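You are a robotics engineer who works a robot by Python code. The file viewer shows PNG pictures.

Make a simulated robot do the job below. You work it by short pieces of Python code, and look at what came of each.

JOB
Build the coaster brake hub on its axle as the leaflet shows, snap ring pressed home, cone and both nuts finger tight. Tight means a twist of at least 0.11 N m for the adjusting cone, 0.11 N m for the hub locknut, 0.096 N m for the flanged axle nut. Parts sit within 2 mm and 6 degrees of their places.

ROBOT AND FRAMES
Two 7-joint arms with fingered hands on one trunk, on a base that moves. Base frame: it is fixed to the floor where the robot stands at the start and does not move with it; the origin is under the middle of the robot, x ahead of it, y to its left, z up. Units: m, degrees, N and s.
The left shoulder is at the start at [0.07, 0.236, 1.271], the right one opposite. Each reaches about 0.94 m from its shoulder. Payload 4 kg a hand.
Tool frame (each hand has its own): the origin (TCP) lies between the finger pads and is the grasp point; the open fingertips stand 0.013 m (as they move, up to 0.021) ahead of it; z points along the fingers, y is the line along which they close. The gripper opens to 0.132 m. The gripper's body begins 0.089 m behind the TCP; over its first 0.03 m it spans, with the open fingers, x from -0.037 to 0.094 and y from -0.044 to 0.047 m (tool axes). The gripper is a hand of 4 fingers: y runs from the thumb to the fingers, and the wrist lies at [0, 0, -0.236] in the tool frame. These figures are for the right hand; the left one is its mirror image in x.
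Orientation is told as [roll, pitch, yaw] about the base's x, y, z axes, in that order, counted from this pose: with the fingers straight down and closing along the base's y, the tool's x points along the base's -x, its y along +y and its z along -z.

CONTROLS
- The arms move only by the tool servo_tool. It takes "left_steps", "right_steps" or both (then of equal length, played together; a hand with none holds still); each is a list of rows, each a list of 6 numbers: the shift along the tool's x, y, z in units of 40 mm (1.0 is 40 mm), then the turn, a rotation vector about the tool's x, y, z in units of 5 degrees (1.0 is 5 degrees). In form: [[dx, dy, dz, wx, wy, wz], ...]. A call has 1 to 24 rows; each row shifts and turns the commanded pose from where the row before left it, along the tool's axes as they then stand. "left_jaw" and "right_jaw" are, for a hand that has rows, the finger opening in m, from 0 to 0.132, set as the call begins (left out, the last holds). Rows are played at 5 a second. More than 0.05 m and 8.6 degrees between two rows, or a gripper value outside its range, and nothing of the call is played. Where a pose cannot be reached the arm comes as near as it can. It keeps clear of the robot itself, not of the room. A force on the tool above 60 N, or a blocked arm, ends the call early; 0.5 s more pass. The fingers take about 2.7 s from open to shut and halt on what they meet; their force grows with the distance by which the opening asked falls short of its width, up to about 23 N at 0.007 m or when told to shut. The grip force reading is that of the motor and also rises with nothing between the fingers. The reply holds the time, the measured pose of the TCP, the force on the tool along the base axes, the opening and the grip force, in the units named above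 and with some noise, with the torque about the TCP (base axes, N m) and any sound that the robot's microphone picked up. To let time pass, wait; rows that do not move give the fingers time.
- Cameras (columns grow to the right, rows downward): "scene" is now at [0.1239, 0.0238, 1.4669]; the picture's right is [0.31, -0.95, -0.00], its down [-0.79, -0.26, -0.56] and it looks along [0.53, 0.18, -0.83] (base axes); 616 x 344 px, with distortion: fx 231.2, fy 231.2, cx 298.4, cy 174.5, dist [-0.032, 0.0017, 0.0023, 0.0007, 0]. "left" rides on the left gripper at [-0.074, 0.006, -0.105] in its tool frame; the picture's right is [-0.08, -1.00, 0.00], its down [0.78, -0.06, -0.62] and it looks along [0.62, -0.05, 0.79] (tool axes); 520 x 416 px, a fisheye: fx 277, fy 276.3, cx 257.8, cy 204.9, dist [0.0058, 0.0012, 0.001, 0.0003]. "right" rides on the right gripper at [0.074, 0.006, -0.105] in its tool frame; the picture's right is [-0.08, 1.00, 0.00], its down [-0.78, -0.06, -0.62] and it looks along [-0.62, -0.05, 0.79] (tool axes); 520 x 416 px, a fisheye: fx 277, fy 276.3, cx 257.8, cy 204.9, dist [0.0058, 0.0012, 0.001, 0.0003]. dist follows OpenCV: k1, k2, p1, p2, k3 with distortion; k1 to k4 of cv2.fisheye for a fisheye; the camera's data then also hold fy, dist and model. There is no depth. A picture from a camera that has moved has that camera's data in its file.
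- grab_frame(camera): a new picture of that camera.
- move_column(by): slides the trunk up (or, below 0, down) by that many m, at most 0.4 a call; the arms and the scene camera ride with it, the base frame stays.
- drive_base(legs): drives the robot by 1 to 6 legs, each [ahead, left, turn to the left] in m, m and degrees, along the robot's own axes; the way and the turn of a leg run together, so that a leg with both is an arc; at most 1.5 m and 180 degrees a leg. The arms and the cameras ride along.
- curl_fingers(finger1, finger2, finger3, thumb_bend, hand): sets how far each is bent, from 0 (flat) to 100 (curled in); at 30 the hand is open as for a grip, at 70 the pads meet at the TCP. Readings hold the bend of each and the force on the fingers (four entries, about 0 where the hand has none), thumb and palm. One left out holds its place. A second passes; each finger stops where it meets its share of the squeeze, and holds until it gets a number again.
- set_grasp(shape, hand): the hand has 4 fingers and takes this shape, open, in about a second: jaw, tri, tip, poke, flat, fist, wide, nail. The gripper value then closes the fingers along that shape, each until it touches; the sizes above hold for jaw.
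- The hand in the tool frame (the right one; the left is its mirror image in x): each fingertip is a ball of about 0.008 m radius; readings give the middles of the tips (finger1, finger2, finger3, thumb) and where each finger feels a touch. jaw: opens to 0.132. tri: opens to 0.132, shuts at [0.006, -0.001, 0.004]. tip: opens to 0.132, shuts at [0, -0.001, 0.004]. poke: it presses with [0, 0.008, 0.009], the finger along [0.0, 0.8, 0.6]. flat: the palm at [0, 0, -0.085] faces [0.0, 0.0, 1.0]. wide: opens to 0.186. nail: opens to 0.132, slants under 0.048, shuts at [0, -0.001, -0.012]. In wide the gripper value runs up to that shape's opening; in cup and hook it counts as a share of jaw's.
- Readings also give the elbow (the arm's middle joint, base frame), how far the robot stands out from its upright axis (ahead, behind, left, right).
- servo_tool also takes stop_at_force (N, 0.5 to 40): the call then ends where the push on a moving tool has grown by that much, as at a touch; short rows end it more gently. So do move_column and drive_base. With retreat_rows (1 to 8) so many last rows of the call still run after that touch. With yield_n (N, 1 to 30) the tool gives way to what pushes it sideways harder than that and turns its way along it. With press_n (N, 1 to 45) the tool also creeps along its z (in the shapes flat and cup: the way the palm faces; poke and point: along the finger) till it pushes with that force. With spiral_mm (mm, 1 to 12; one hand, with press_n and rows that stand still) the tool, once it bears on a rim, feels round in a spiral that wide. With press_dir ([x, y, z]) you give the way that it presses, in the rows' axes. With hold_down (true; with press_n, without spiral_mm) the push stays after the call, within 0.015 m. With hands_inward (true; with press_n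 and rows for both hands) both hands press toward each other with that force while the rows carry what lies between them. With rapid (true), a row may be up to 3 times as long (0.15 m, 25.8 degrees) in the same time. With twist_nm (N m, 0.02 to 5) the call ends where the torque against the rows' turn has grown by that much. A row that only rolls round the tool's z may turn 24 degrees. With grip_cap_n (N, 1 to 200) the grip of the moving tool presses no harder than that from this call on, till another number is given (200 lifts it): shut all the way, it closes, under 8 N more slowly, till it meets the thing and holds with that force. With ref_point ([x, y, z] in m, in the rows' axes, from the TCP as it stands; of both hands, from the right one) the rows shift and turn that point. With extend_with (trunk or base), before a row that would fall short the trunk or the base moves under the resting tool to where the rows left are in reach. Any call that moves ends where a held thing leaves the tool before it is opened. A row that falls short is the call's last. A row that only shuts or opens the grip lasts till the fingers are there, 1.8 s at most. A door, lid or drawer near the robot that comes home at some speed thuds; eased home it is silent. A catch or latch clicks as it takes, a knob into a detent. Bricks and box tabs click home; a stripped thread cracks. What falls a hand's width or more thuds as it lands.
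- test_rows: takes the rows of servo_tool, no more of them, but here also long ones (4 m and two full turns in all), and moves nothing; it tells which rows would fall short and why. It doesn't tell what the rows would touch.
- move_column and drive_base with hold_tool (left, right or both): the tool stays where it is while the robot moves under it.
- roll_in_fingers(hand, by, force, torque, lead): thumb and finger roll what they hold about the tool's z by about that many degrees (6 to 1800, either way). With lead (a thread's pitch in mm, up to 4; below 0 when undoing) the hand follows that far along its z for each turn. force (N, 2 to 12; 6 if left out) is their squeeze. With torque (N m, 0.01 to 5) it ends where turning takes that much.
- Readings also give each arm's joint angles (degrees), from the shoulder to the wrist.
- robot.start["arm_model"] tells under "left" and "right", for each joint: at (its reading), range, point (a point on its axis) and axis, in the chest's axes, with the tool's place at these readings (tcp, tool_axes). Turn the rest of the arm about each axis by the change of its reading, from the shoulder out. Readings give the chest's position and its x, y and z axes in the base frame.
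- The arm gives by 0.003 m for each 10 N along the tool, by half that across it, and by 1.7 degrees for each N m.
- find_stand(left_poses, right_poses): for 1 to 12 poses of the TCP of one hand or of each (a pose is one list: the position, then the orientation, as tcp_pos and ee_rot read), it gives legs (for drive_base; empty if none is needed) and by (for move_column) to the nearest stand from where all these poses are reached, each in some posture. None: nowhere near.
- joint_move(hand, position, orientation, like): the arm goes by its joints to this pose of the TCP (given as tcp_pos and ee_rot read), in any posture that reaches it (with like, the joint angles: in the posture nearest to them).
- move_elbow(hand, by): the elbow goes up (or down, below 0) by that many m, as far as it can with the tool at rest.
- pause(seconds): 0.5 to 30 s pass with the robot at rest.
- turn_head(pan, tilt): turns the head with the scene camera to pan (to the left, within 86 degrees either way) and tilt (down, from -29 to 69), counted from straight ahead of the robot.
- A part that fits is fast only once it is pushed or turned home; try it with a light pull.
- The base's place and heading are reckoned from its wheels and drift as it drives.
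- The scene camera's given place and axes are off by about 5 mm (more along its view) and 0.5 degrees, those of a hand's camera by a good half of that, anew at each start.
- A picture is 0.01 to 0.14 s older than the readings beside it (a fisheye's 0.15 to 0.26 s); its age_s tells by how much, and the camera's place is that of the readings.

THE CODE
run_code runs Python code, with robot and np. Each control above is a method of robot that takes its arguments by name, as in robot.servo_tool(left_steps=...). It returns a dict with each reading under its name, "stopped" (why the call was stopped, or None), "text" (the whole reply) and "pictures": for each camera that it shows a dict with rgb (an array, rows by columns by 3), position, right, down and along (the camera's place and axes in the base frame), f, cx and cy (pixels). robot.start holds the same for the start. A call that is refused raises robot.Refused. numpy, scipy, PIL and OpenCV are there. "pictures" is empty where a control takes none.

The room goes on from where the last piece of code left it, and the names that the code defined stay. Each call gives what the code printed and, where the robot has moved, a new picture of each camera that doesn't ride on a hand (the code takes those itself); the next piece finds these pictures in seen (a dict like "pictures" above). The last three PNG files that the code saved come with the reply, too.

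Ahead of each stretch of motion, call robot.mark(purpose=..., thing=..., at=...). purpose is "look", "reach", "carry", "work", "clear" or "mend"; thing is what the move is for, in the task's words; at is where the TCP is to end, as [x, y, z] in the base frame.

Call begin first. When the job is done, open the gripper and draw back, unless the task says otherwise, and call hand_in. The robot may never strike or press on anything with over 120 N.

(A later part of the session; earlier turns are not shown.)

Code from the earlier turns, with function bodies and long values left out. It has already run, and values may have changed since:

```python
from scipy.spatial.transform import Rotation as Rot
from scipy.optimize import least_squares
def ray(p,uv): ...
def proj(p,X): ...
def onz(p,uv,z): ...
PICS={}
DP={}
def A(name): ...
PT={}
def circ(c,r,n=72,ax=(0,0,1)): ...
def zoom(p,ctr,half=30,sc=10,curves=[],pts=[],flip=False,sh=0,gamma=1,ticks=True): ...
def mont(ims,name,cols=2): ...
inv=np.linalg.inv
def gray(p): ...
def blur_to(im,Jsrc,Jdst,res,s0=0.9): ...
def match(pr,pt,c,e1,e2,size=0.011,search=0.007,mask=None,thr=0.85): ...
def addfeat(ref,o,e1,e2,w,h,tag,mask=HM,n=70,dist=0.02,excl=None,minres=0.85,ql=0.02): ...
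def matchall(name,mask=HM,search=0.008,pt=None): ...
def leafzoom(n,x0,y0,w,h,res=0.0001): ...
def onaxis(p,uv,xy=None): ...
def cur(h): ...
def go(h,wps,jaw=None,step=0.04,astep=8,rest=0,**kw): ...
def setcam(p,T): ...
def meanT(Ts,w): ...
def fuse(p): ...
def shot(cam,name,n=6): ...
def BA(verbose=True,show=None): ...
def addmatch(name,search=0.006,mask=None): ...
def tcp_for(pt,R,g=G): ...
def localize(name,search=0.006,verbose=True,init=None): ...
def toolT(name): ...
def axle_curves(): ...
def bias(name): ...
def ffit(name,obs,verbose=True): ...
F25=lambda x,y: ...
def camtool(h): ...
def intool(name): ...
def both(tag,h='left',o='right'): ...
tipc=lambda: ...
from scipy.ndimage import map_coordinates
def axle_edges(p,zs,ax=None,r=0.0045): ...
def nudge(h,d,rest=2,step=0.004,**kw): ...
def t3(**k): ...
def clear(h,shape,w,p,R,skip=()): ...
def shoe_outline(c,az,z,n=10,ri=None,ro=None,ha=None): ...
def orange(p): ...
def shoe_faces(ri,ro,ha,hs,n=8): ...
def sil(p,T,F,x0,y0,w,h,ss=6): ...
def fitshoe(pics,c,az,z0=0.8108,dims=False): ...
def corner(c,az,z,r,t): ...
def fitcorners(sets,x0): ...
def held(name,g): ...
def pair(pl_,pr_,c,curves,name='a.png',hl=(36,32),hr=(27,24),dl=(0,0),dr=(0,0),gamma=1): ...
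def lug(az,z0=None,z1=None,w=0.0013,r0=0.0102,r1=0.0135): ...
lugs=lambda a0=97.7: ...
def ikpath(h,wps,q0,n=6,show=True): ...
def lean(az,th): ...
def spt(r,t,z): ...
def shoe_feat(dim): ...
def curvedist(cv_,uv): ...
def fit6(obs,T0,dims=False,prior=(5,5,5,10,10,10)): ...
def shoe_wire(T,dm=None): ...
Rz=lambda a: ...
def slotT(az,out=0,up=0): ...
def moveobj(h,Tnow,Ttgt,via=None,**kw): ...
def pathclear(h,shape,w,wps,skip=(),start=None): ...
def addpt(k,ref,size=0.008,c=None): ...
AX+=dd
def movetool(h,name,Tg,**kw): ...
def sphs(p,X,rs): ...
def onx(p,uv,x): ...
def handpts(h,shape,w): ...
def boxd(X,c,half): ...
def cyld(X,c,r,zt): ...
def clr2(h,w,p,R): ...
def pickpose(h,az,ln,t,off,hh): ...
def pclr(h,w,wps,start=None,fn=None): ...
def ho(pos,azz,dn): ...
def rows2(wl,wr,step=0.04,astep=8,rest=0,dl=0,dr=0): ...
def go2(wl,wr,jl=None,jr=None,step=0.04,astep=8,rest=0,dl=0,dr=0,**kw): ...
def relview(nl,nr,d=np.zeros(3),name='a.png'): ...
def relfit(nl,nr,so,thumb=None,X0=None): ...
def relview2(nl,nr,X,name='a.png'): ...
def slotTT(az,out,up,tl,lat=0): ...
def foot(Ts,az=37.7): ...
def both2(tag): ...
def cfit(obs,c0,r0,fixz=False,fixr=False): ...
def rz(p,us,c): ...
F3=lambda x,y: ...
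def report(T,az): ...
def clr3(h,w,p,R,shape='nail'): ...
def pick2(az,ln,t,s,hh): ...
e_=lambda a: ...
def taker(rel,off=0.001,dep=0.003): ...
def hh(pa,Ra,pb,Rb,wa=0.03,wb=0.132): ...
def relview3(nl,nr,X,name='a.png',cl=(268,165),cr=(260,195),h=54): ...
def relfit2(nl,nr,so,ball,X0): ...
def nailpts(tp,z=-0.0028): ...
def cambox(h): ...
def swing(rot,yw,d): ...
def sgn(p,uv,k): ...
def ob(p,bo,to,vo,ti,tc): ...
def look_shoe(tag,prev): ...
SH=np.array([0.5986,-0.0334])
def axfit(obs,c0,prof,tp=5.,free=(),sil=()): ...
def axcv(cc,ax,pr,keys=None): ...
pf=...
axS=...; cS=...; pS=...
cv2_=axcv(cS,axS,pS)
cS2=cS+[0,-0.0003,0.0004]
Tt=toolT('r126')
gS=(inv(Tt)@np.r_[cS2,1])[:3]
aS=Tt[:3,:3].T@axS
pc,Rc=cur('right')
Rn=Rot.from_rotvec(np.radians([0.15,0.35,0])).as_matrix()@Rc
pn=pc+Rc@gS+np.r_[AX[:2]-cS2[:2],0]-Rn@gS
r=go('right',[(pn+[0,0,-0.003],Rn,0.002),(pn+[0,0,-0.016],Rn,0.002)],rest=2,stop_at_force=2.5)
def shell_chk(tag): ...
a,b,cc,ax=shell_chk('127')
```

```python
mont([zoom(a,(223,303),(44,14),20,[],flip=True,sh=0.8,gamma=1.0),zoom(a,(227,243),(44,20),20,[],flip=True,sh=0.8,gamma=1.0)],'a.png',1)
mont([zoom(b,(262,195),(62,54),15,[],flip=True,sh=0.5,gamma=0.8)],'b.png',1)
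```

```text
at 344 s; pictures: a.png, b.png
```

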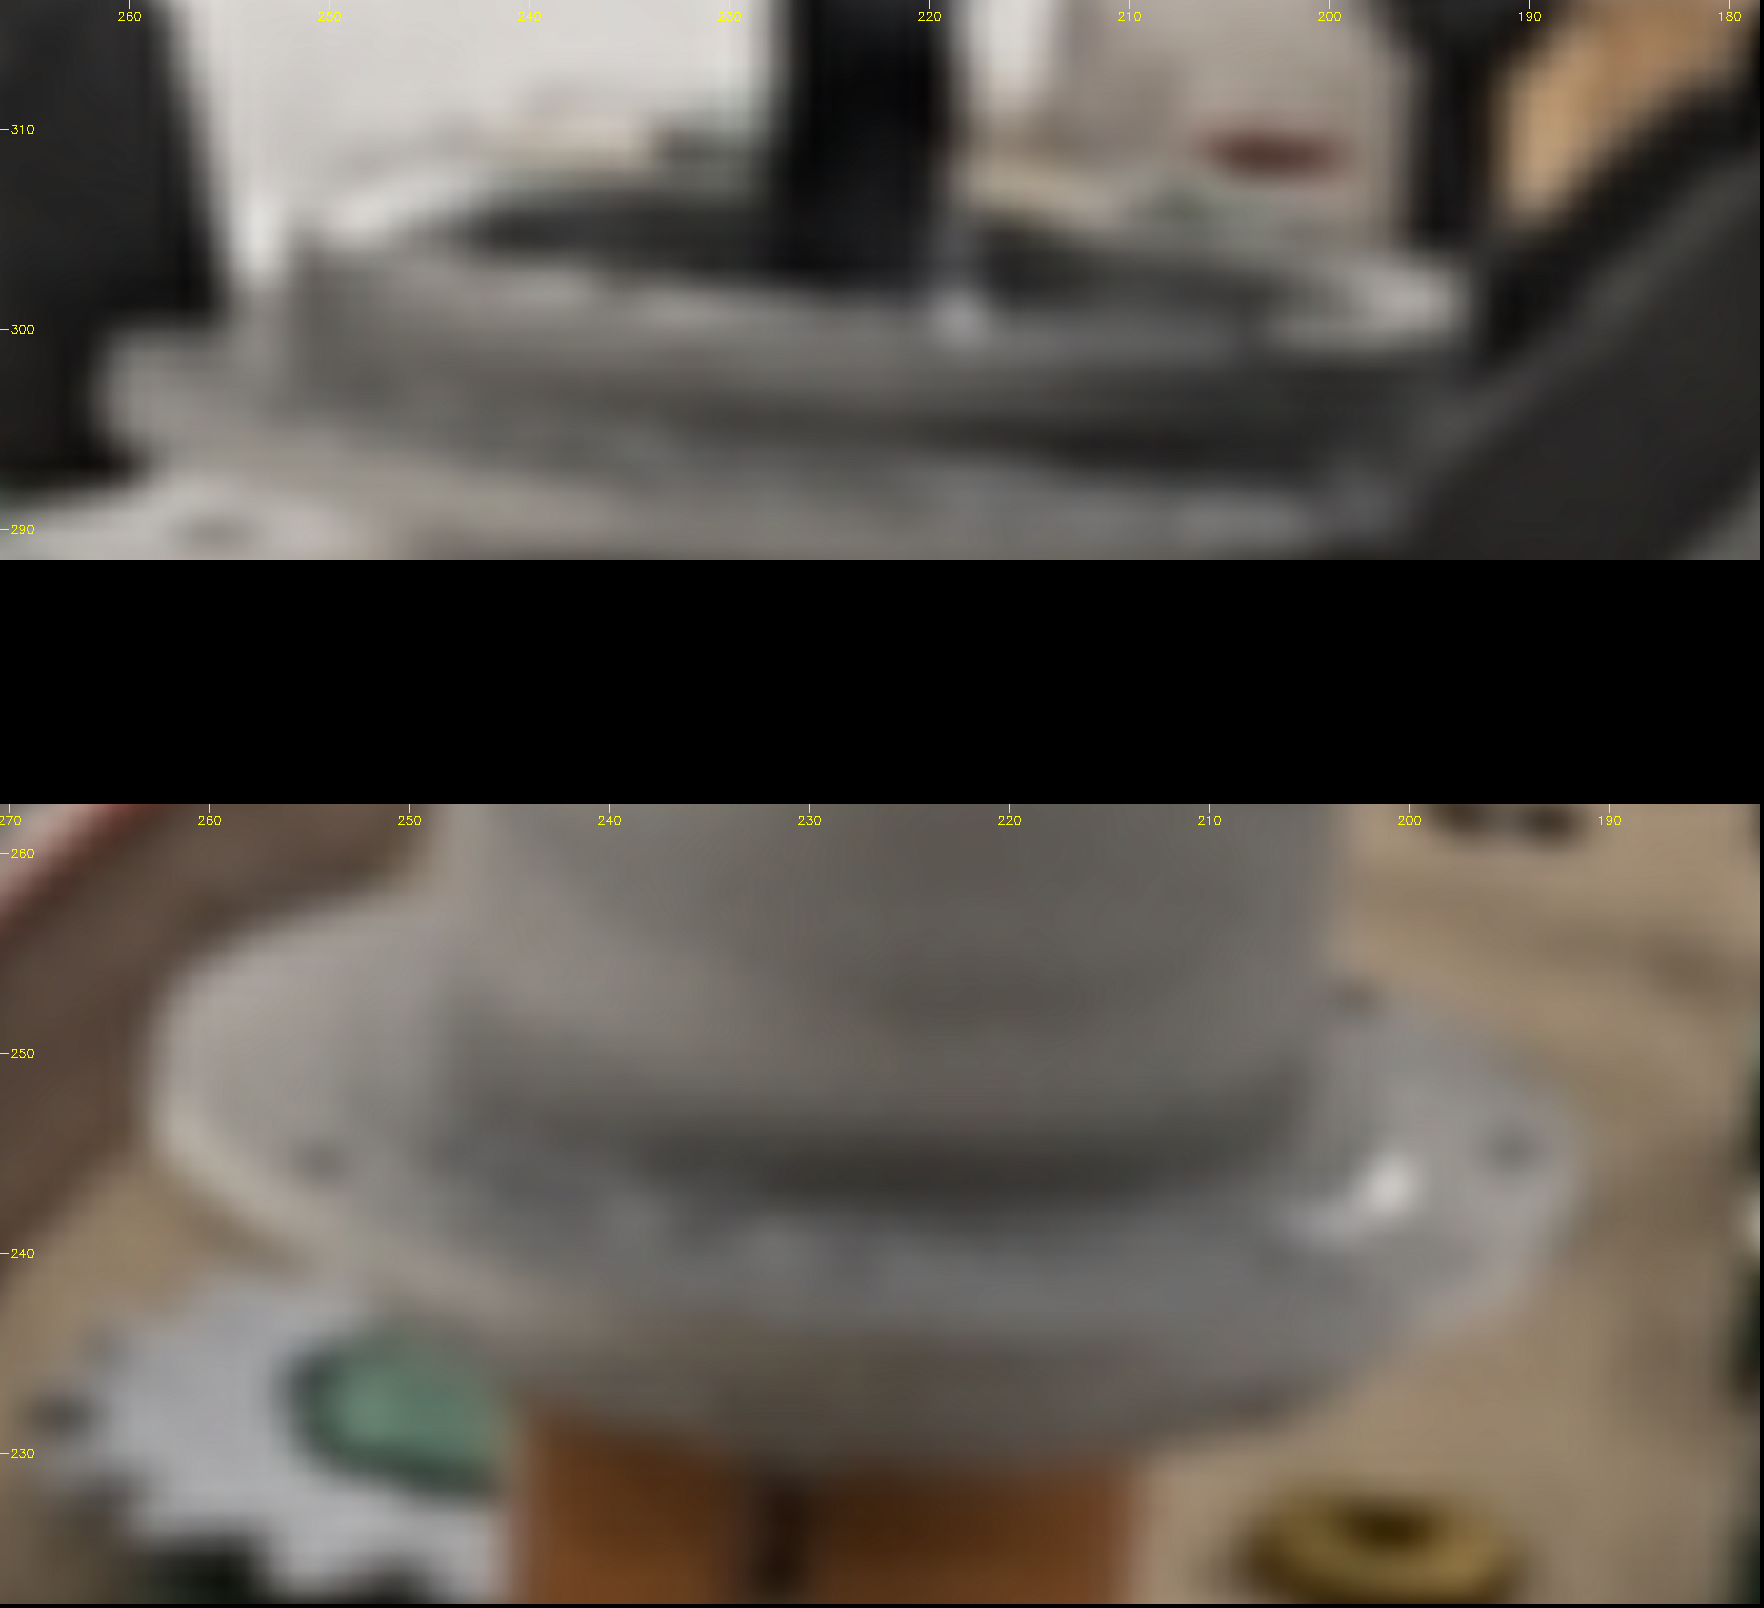

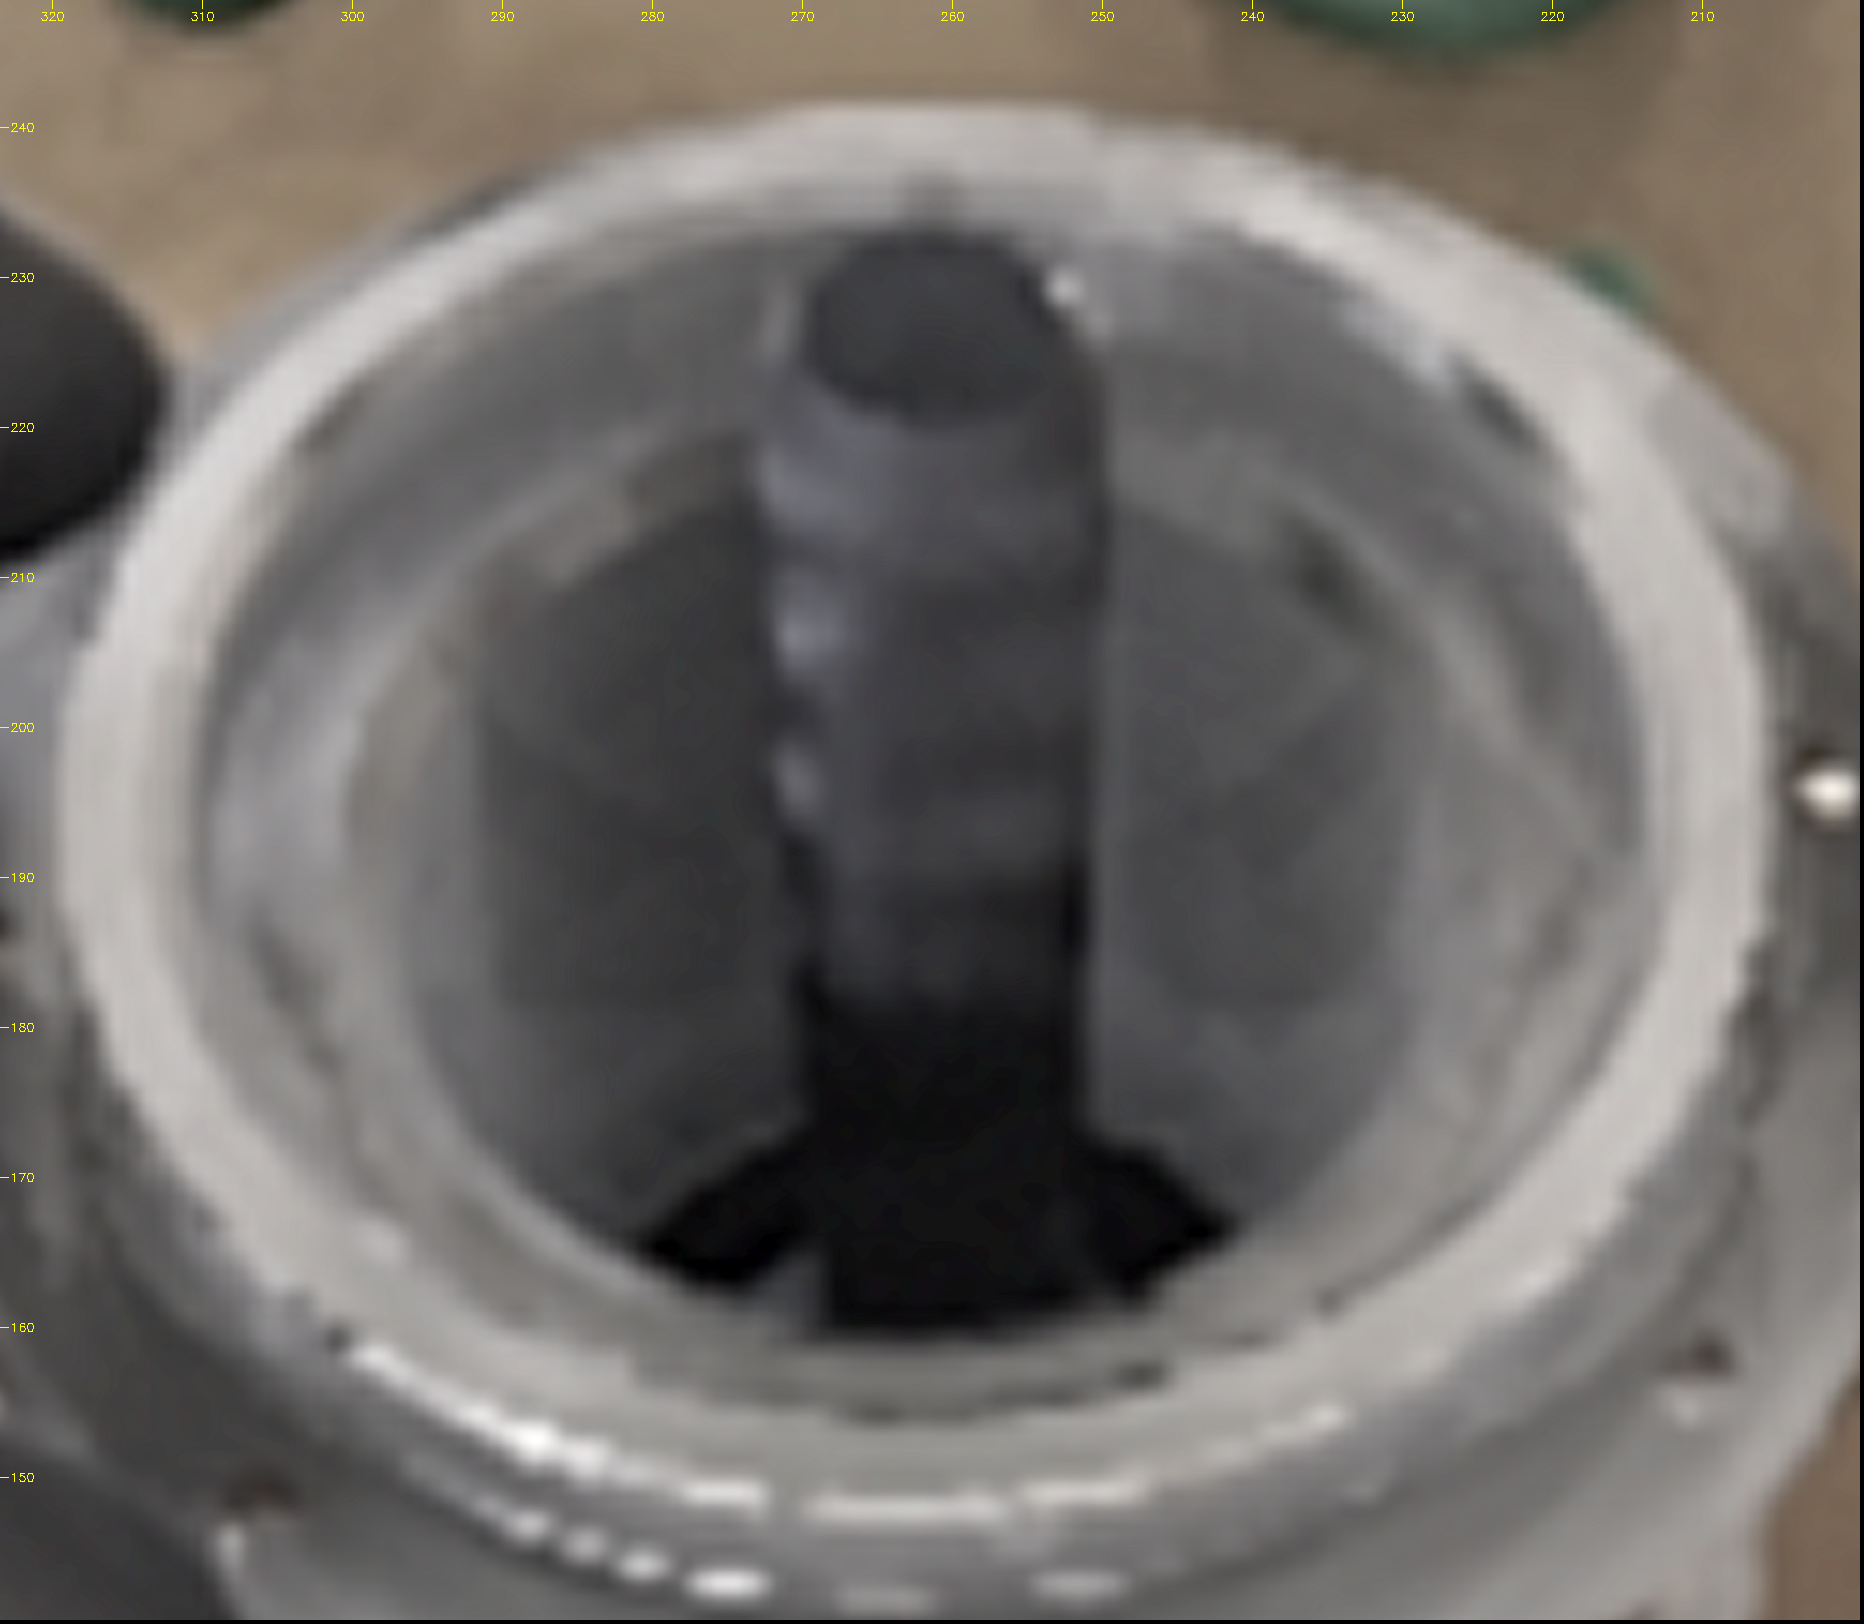

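```python
pf={'t':(0.0248,0),'i':(0.0212,0),'f':(0.032,-0.008),'lf':(0.032,-0.0522),'lt':(0.032,-0.0498),'lm':(0.032,-0.051),'b':(0.0248,-0.059),'bar':(0.0195,-0.03)}
cS,axS,pS2=axfit([(b,'t',[(262,241.7),(280,239),(316,210),(319.5,194),(314,173),(290,152.5),(263,147.5),(236,152.8),(213,174),(205.7,197),(210,213),(240,238.5)]),(b,'i',[(275,232.8),(305,218),(310.3,198),(213.8,196),(219,215),(240,233)]),
 (b,'lf',[(295,105.5),(275,97),(258,95),(235,99.5),(215,117),(207,138)]),
 (a,'i',[(240,303.5),(230,302.2),(224,301.5),(212,300.5),(240,306.7),(232,307),(214,305.3),(205,303.6)]),(a,'t',[(200,298.4),(206,298.3),(252,304),(193,301)]),(a,'lt',[(256,256.8),(261,254)]),(a,'lm',[(263.3,248),(191.3,243.5)]),(a,'lf',[(195,236.7),(259,241.5)]),(a,'b',[(228,229),(215,229.4),(206,231.7),(240,231.3)])],cc,pf,free=[('t,b',0),('i',0),('f,lf,lm,lt',0),('lf,lm,lt',1),('b',1)])
print((cS[:2]-AX[:2])*1000,cS[2],axS,pS2,'bore mouth',((cS-axS*0.052)[:2]-AX[:2])*1000)
print(onz(b,(261.5,226.7),0.9695)[:2]-AX[:2])
```

```text
axfit [-0.21  0.34 -0.14  0.99 -0.55  0.27  0.17  0.65  0.29  1.04] rms 0.67 sd [0.11 0.15 0.15 0.34 0.26 0.11 0.18 0.25 0.34 0.31]
[-0.7355 -1.0558] 0.9541581758210492 [-0.0096 -0.0173  0.9998] {'t': [0.02507, 0.0], 'i': [0.02137, 0.0], 'f': [0.03265, -0.008], 'lf': [0.03265, -0.05191], 'lt': [0.03265, -0.04951], 'lm': [0.03265, -0.05071], 'b': [0.02507, -0.05796], 'bar': [0.0195, -0.03]} bore mouth [-0.2389 -0.1575]
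[-0.0001  0.0008]
at 344 s; pictures: none, as the robot has not moved
```

```python
print('axis if it was upright in r124:',toolT('r127')[:3,:3]@toolT('r124')[:3,:3].T@[0,0,1])
def blob(p,uv,rad=3):
    g=gray(p); u=np.array(uv,float)
    for it in range(4):
        xs,ys=np.meshgrid(np.arange(-rad,rad+.01,.25),np.arange(-rad,rad+.01,.25)); v=map_coordinates(g,[u[1]+ys,u[0]+xs],order=3); rr=np.hypot(xs,ys)
        bg=np.median(v[(rr>rad-.6)&(rr<=rad)]); w=np.maximum(bg-v,0)**2*(rr<=rad); u=u+[(w*xs).sum()/w.sum(),(w*ys).sum()/w.sum()]
    return u
H={'r123':dict(t=[(311,143.7),(297,175.3),(229,179.5),(210.5,151),(220,116.3),(256.7,97.5)],l=[(288.2,90.5),(256.7,80.5),(227.6,94.5)]),
   'r87':dict(t=[(289.7,135.5),(276.5,166),(211.5,171.2),(192.7,143),(201,110.5),(235,91.5),(273.5,103.7)],l=[(269.7,85),(239.7,75.3),(211.8,90.3)]),
   'r124':dict(t=[(325,186.5),(256,132),(209,155.5)],l=[(295,112.5),(256,101),(221,119)]),
   'r126':dict(t=[(325,187),(306.5,148.7),(256,133.7),(210,157.3)],l=[(294.3,113.3),(255.7,102),(221.3,120.3)]),
   'r127':dict(t=[(325,187),(306.5,148.7),(256,133.7),(210,157.3)],l=[(294.3,113.3),(255.7,102),(221.3,120.3)])}
for n in H:
    print(n,{k:[tuple(blob(A(n),u).round(1)) for u in H[n][k]] for k in 'tl'})
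# holes on the peg
for n in ('r87','r123','r124'):
    for k,z in (('t',0.8725),('l',0.830)):
        X=np.array([onz(A(n),u,z) for u in H[n][k]]); d=X[:,:2]-SH
        print(n,k,(np.hypot(*d.T)*1000).round(1),np.degrees(np.arctan2(d[:,1],d[:,0])).round(1))
```

```text
axis if it was upright in r124: [ 0.0017 -0.0039  1.    ]
r123 {'t': [(np.float64(311.0), np.float64(143.6)), (np.float64(296.9), np.float64(174.9)), (np.float64(228.6), np.float64(179.2)), (np.float64(210.4), np.float64(150.7)), (np.float64(220.6), np.float64(117.1)), (np.float64(256.6), np.float64(97.7))], 'l': [(np.float64(287.9), np.float64(90.5)), (np.float64(256.5), np.float64(80.3)), (np.float64(227.6), np.float64(94.4))]}
r87 {'t': [(np.float64(289.5), np.float64(135.5)), (np.float64(276.5), np.float64(166.0)), (np.float64(211.4), np.float64(171.3)), (np.float64(192.5), np.float64(143.0)), (np.float64(201.3), np.float64(110.9)), (np.float64(234.9), np.float64(91.6)), (np.float64(273.1), np.float64(103.9))], 'l': [(np.float64(269.6), np.float64(85.1)), (np.float64(239.7), np.float64(75.3)), (np.float64(211.8), np.float64(90.1))]}
r124 {'t': [(np.float64(325.7), np.float64(186.6)), (np.float64(257.1), np.float64(132.3)), (np.float64(209.8), np.float64(156.2))], 'l': [(np.float64(295.0), np.float64(113.1)), (np.float64(256.6), np.float64(101.1)), (np.float64(221.6), np.float64(119.3))]}
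r126 {'t': [(np.float64(325.3), np.float64(187.1)), (np.float64(306.8), np.float64(149.2)), (np.float64(255.8), np.float64(136.4)), (np.float64(210.6), np.float64(158.2))], 'l': [(np.float64(294.3), np.float64(113.3)), (np.float64(255.7), np.float64(102.1)), (np.float64(222.5), np.float64(121.9))]}
r127 {'t': [(np.float64(325.1), np.float64(187.2)), (np.float64(306.0), np.float64(149.5)), (np.float64(257.3), np.float64(135.4)), (np.float64(210.3), np.float64(158.2))], 'l': [(np.float64(293.9), np.float64(113.7)), (np.float64(255.6), np.float64(102.6)), (np.float64(221.3), np.float64(121.6))]}
r87 t [29.2 29.6 29.8 28.7 27.6 28.  28.3] [-173.9  142.1   54.7    9.7  -35.5  -82.8 -129.2]
r87 l [28.5 28.6 28.2] [-127.7  -83.   -36.7]
r123 t [28.9 30.1 29.7 28.5 27.6 27.8] [-174.1  141.7   54.6   10.6  -35.8  -83. ]
r123 l [28.5 27.9 28.2] [-128.6  -82.6  -37. ]
r124 t [28.  27.9 28.8] [-173.2  -79.7  -33.4]
r124 l [28.1 28.4 29.2] [-125.4  -79.3  -34.8]
at 344 s; pictures: none, as the robot has not moved
```

```python
Tt=toolT('r127'); gS=(inv(Tt)@np.r_[cS,1])[:3]; aS=Tt[:3,:3].T@np.array([-0.004,-0.004,1]); pS=pS2
pc,Rc=cur('right')
pn=pc+[0.0003,0.0008,-0.003]
r=go('right',[(pc+[0.0003,0.0008,-0.001],Rc,0.001),(pn,Rc,0.001)],rest=2,stop_at_force=2.5)
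print(r['right_mean force']); a,b,cc,ax=shell_chk('128')
mont([zoom(b,proj(b,np.r_[AX[:2],0.9695]),(20,20),22,[circ(np.r_[AX[:2],0.9695],0.0034)],flip=True,sh=0.7,gamma=0.6)],'b.png',1)
```

```text
t=345.5 right pos=[0.5227, 0.1888, 0.9489] rot=[0.0, 0.2, 97.6] F=[0.7, 0.9, -2.7] M=[-0.01, -0.03, 0.01] open=0.0525 grip=13.6 ff=[4.2, 4.2, 5.7, 0.0, 13.0, 0.0] || right joints allow a turn about the tool's z of: [180.0, -180.0]
   read-cmd [ 1.  -1.7  0.2 -0.3 -0.4 -0.1]
[0.13, -0.07, -2.93]
l128 30 [ 0.56 -0.29 -0.31  0.01 -0.18 -0.15] +- [0.15 0.12 0.16 0.03 0.04 0.04] med 0.14
r128 22 [ 0.07 -0.24 -0.87 -0.33 -0.08 -0.05] +- [0.14 0.17 0.22 0.05 0.07 0.04] med 0.09
top [-0.34  0.33] 0.9504 mouth [-0.17  0.5 ] [-0.0031 -0.0033  1.    ]
at 346 s; pictures: scene, a.png, b.png
```

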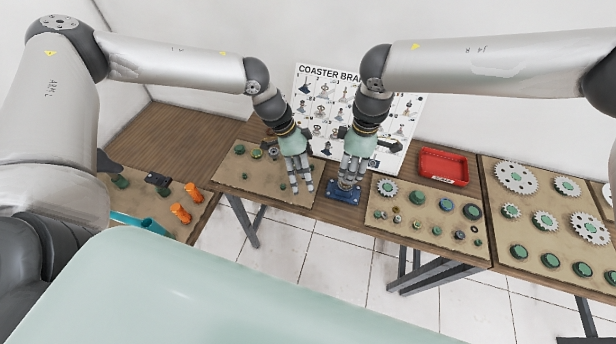

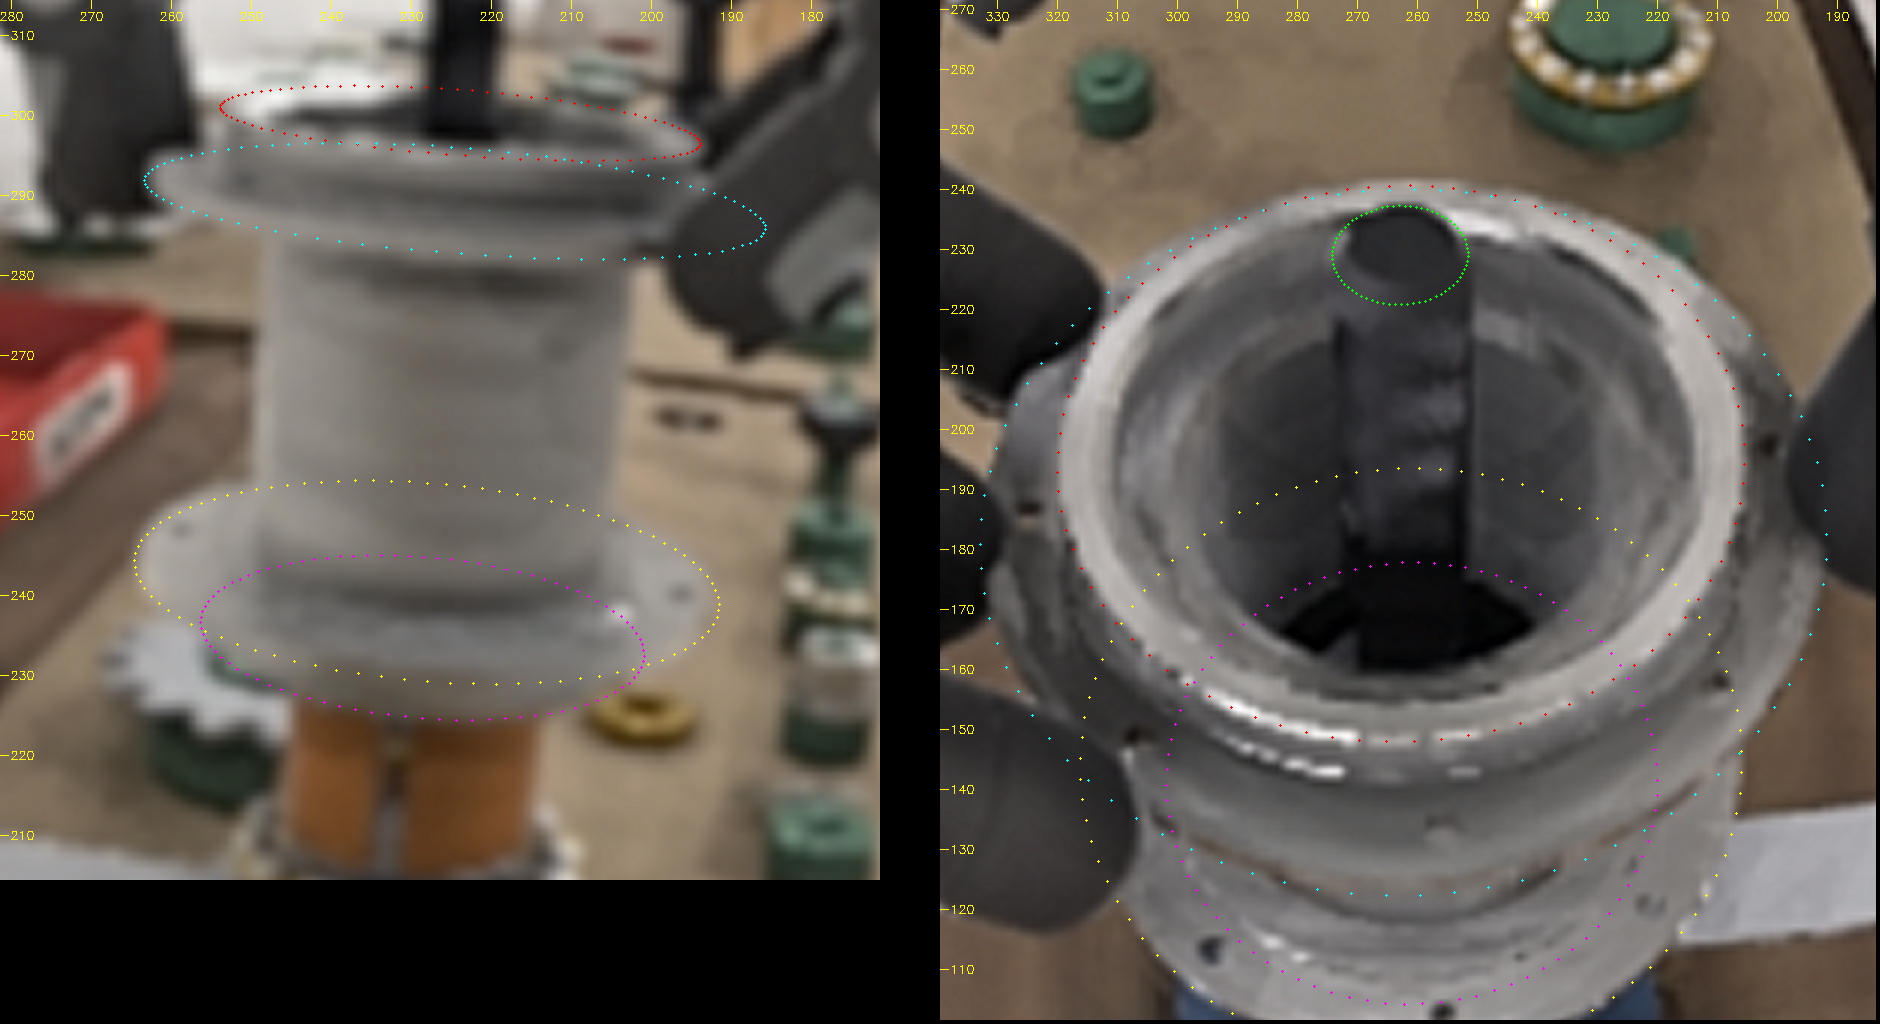

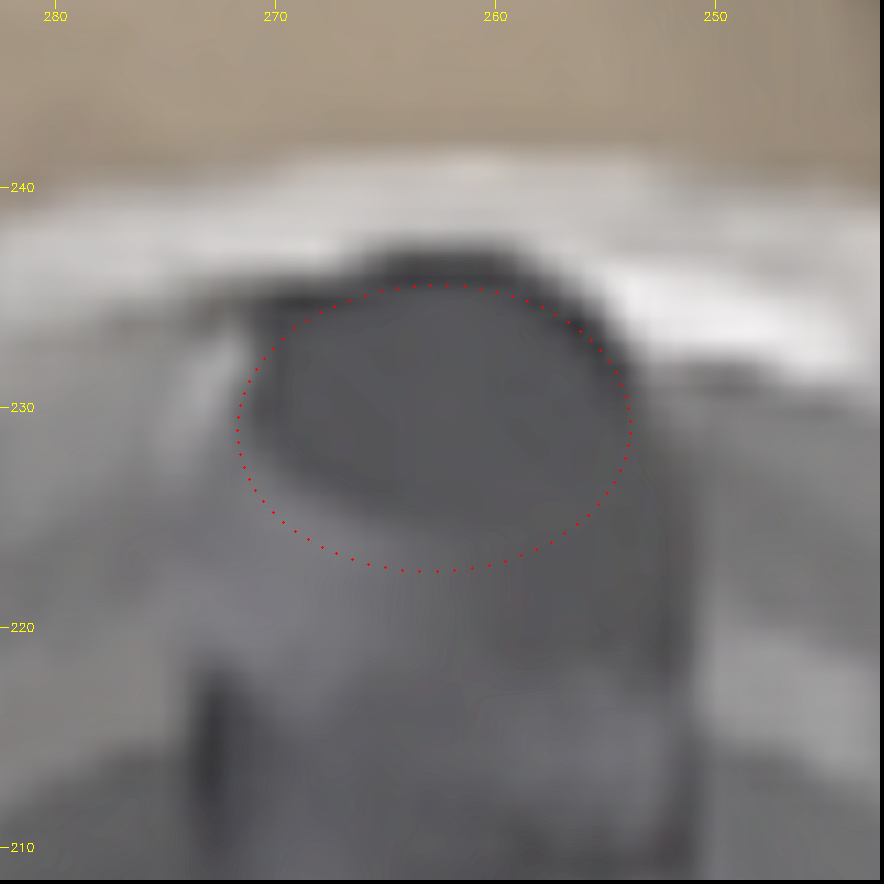

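```python
pc,Rc=cur('right')
r=go('right',[(pc+[0,0,-0.012],Rc,0.0012)],rest=2,stop_at_force=2)
print(r['stopped'],r['right_mean force']); a,b,cc,ax=shell_chk('129')
```

```text
t=348.1 right pos=[0.5226, 0.1894, 0.9343] rot=[0.0, 0.2, 97.6] F=[0.8, -0.7, -2.2] M=[0.0, 0.02, 0.02] open=0.0525 grip=14.1 ff=[4.3, 4.1, 5.8, 0.0, 13.0, 0.1] || right joints allow a turn about the tool's z of: [180.0, -180.0]
   read-cmd [ 0.9 -1.1 -2.4 -0.3 -0.4 -0.1]
None [0.24, -0.04, -3.13]
l129 30 [ 0.55 -0.37 -0.28  0.02 -0.17 -0.14] +- [0.15 0.12 0.16 0.03 0.04 0.04] med 0.15
r129 21 [-0.13 -0.37 -1.09 -0.28 -0.1  -0.02] +- [0.13 0.17 0.23 0.05 0.08 0.05] med 0.10
top [-0.61  0.16] 0.9375 mouth [-0.43  0.36] [-0.0034 -0.004   1.    ]
at 348 s; pictures: scene, a.png
```

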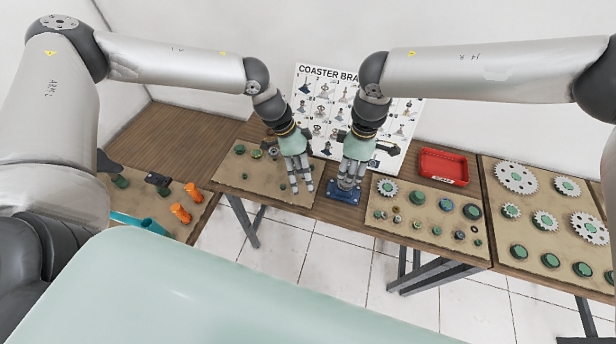

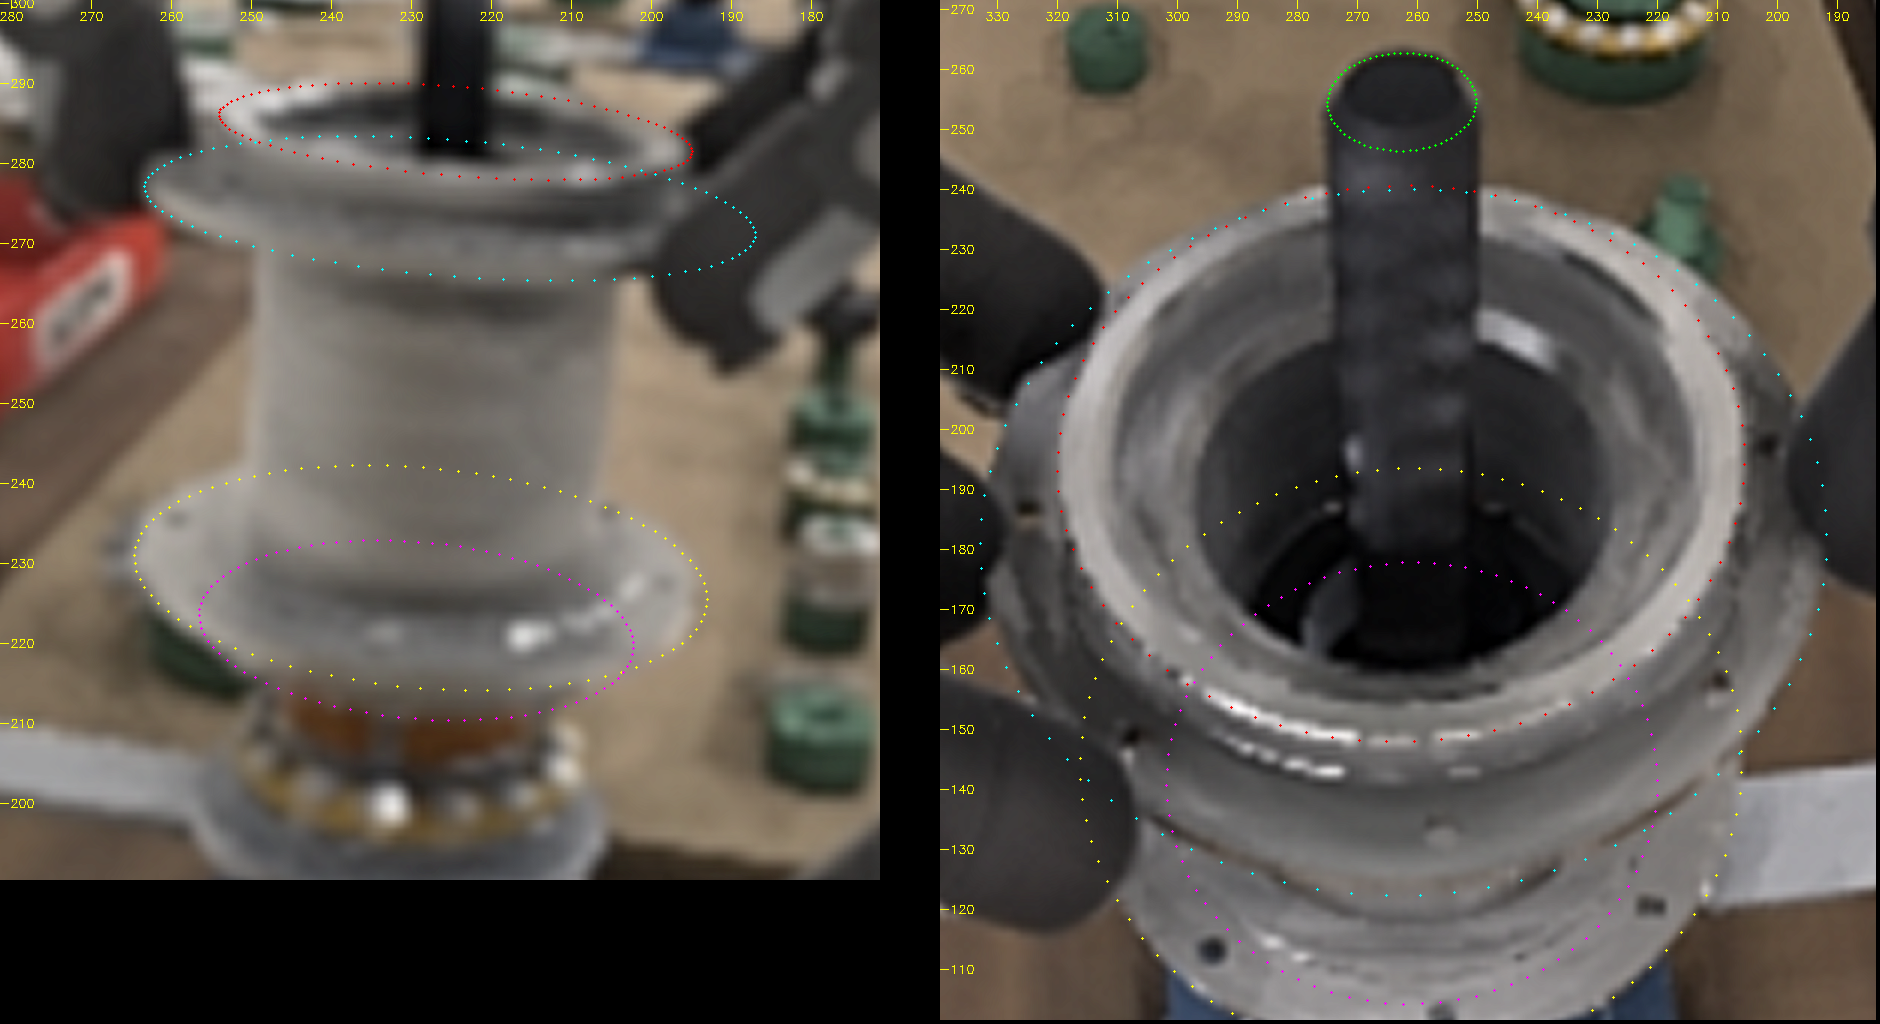

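```python
pc,Rc=cur('right')
r=go('right',[(pc+[0.0001,0,-0.013],Rc,0.002),(pc+[0.0001,0,-0.025],Rc,0.001)],rest=2,stop_at_force=4)
print(r['stopped'],r.get('right_mean force')); a,b,cc,ax=shell_chk('130')
```

```text
t=351.9 right pos=[0.5225, 0.1897, 0.9165] rot=[0.0, 0.2, 97.6] F=[0.3, -0.4, -2.1] M=[-0.04, 0.05, 0.0] open=0.0525 grip=14.1 ff=[4.6, 4.3, 5.9, 0.0, 13.1, 0.0] STOPPED: stopped in row 17 (right hand): the force on the tool changed by as much as was asked; the commanded pose now lies on the row's line, as far along as the tool got || right joints allow a turn about the tool's z of: [190.0, -180.0] | stopped in row 17 (right hand): the force on the tool changed by as much as was asked; the commanded pose now lies on the row's line, as far along as the tool got
stopped in row 17 (right hand): the force on the tool changed by as much as was asked; the commanded pose now lies on the row's line, as far along as the tool got None
l130 30 [ 0.66 -0.19 -0.46  0.01 -0.15 -0.14] +- [0.16 0.12 0.16 0.03 0.04 0.04] med 0.15
r130 17 [ 0.34 -0.36 -0.85 -0.12  0.09  0.01] +- [0.17 0.18 0.3  0.06 0.11 0.06] med 0.09
top [ 0.42 -0.21] 0.9186 mouth [ 0.63 -0.03] [-0.0039 -0.0034  1.    ]
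at 352 s; pictures: scene, a.png
```

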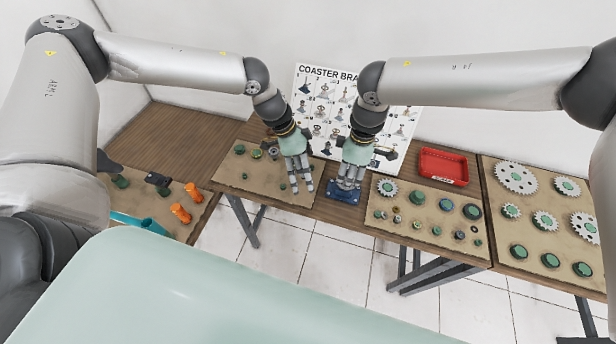

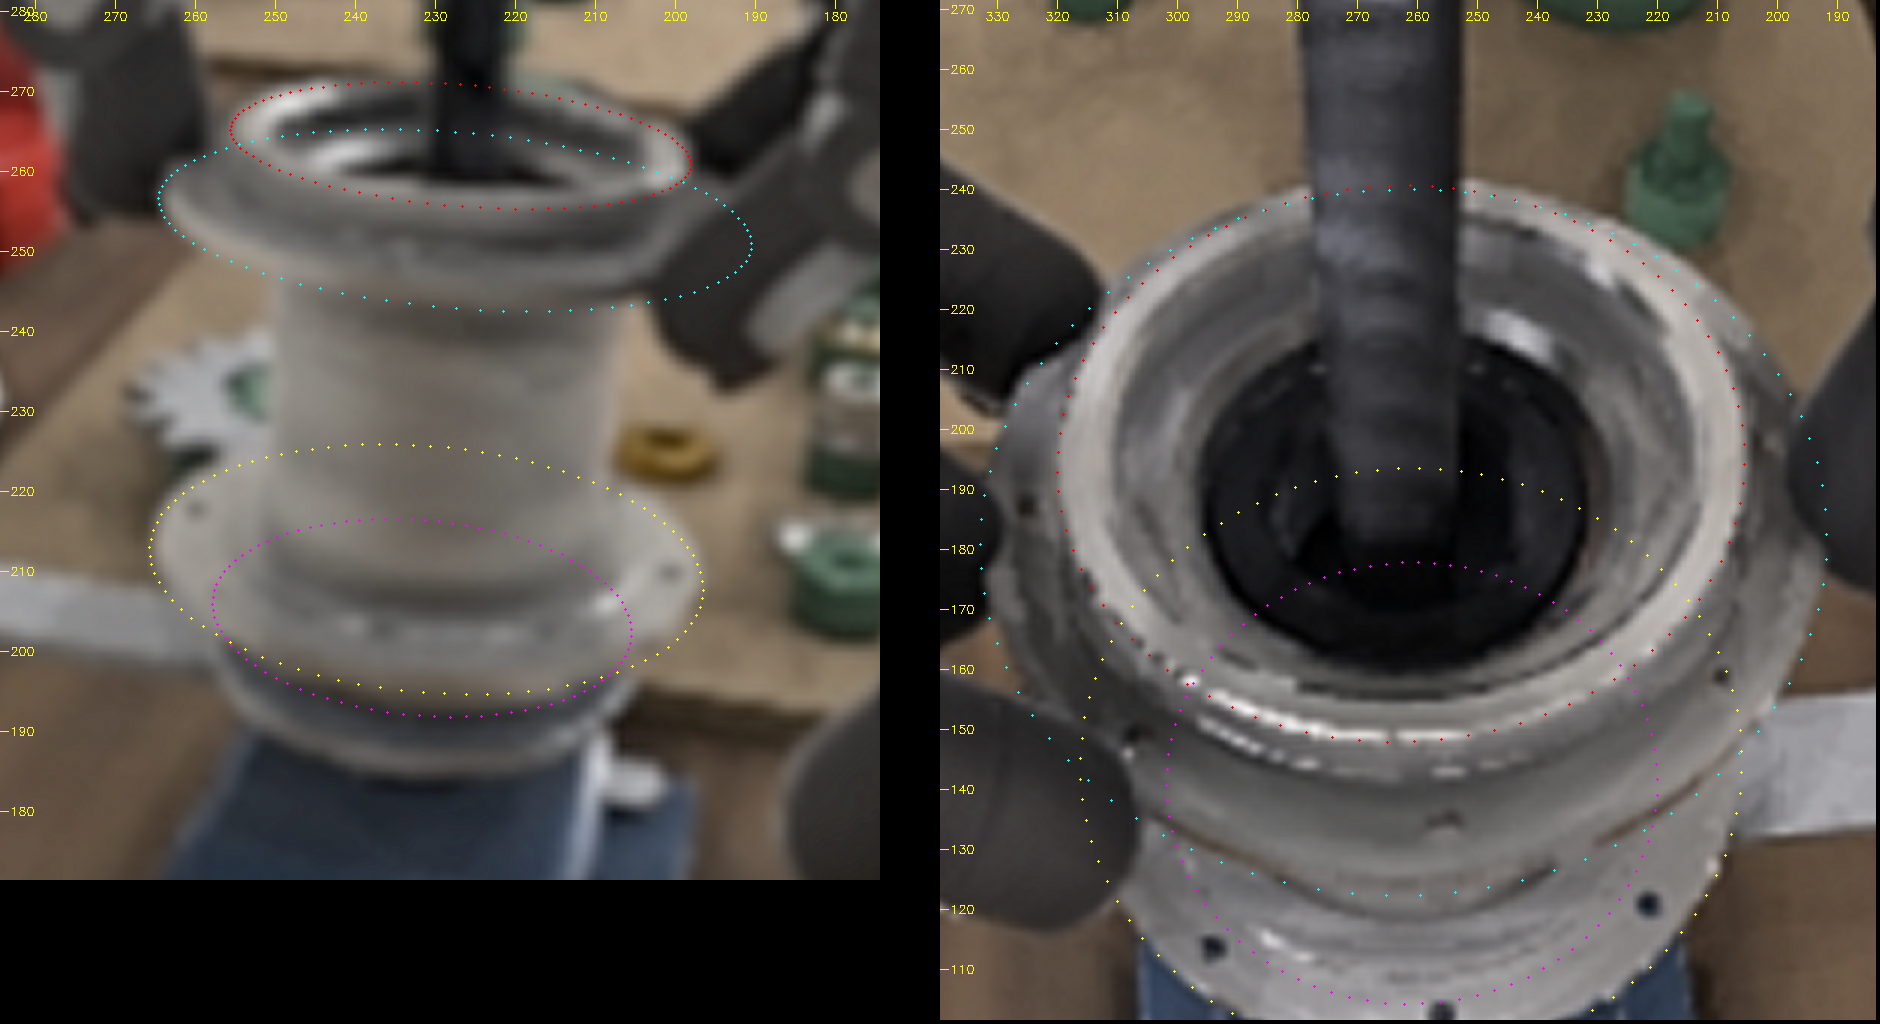

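```python
import linecache
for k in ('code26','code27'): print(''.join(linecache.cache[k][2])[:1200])
def near(X,n=8,cosmin=0.7):
    out=[]
    for nm in PICS:
        if nm not in DP: continue
        p=A(nm); v=np.array(X)-p['position']
        if v@p['along']/np.linalg.norm(v)>cosmin: out.append((round(float(np.linalg.norm(v)),3),nm))
    return sorted(out)[:n]
DRV=np.array([0.5417,0.4607])
print(near(PT['retA'],14)); print(near(np.r_[DRV,0.85],14))
p=A('r120'); q=A('r129')
mont([zoom(p,proj(p,np.r_[DRV,0.845]),(22,22),20,[],flip=True,sh=0.8),zoom(A('r125'),proj(A('r125'),np.r_[DRV,0.845]),(22,22),20,[],flip=True,sh=0.8)],'a.png')
```

```text
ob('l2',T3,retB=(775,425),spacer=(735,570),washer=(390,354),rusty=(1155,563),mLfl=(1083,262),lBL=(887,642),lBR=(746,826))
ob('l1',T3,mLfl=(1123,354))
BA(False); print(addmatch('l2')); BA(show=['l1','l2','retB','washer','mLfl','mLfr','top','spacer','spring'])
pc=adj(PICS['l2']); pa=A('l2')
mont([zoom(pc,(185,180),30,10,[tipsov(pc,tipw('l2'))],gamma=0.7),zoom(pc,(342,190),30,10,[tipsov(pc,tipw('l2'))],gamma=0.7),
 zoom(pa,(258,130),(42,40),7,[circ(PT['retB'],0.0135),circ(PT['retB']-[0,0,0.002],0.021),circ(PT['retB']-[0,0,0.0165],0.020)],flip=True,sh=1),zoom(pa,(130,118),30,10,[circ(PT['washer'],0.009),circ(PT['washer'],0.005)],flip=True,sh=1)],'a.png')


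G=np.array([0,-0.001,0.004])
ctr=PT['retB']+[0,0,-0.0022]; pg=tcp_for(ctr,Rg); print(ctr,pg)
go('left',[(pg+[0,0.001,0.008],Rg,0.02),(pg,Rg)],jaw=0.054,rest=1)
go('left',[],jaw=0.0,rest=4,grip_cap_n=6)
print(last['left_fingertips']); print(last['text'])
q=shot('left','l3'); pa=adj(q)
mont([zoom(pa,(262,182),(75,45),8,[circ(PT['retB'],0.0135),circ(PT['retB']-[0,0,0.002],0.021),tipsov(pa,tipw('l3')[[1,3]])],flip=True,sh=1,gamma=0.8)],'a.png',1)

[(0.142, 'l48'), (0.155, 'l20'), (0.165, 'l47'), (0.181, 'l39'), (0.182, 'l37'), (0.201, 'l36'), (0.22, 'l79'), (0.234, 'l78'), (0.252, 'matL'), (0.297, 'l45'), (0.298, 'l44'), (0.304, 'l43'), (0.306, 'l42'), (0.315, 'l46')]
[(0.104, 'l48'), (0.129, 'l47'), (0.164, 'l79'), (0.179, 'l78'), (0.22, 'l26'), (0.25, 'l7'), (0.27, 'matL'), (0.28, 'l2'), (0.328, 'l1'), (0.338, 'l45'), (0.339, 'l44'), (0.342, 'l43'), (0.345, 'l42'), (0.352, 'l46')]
at 352 s; pictures: a.png
```

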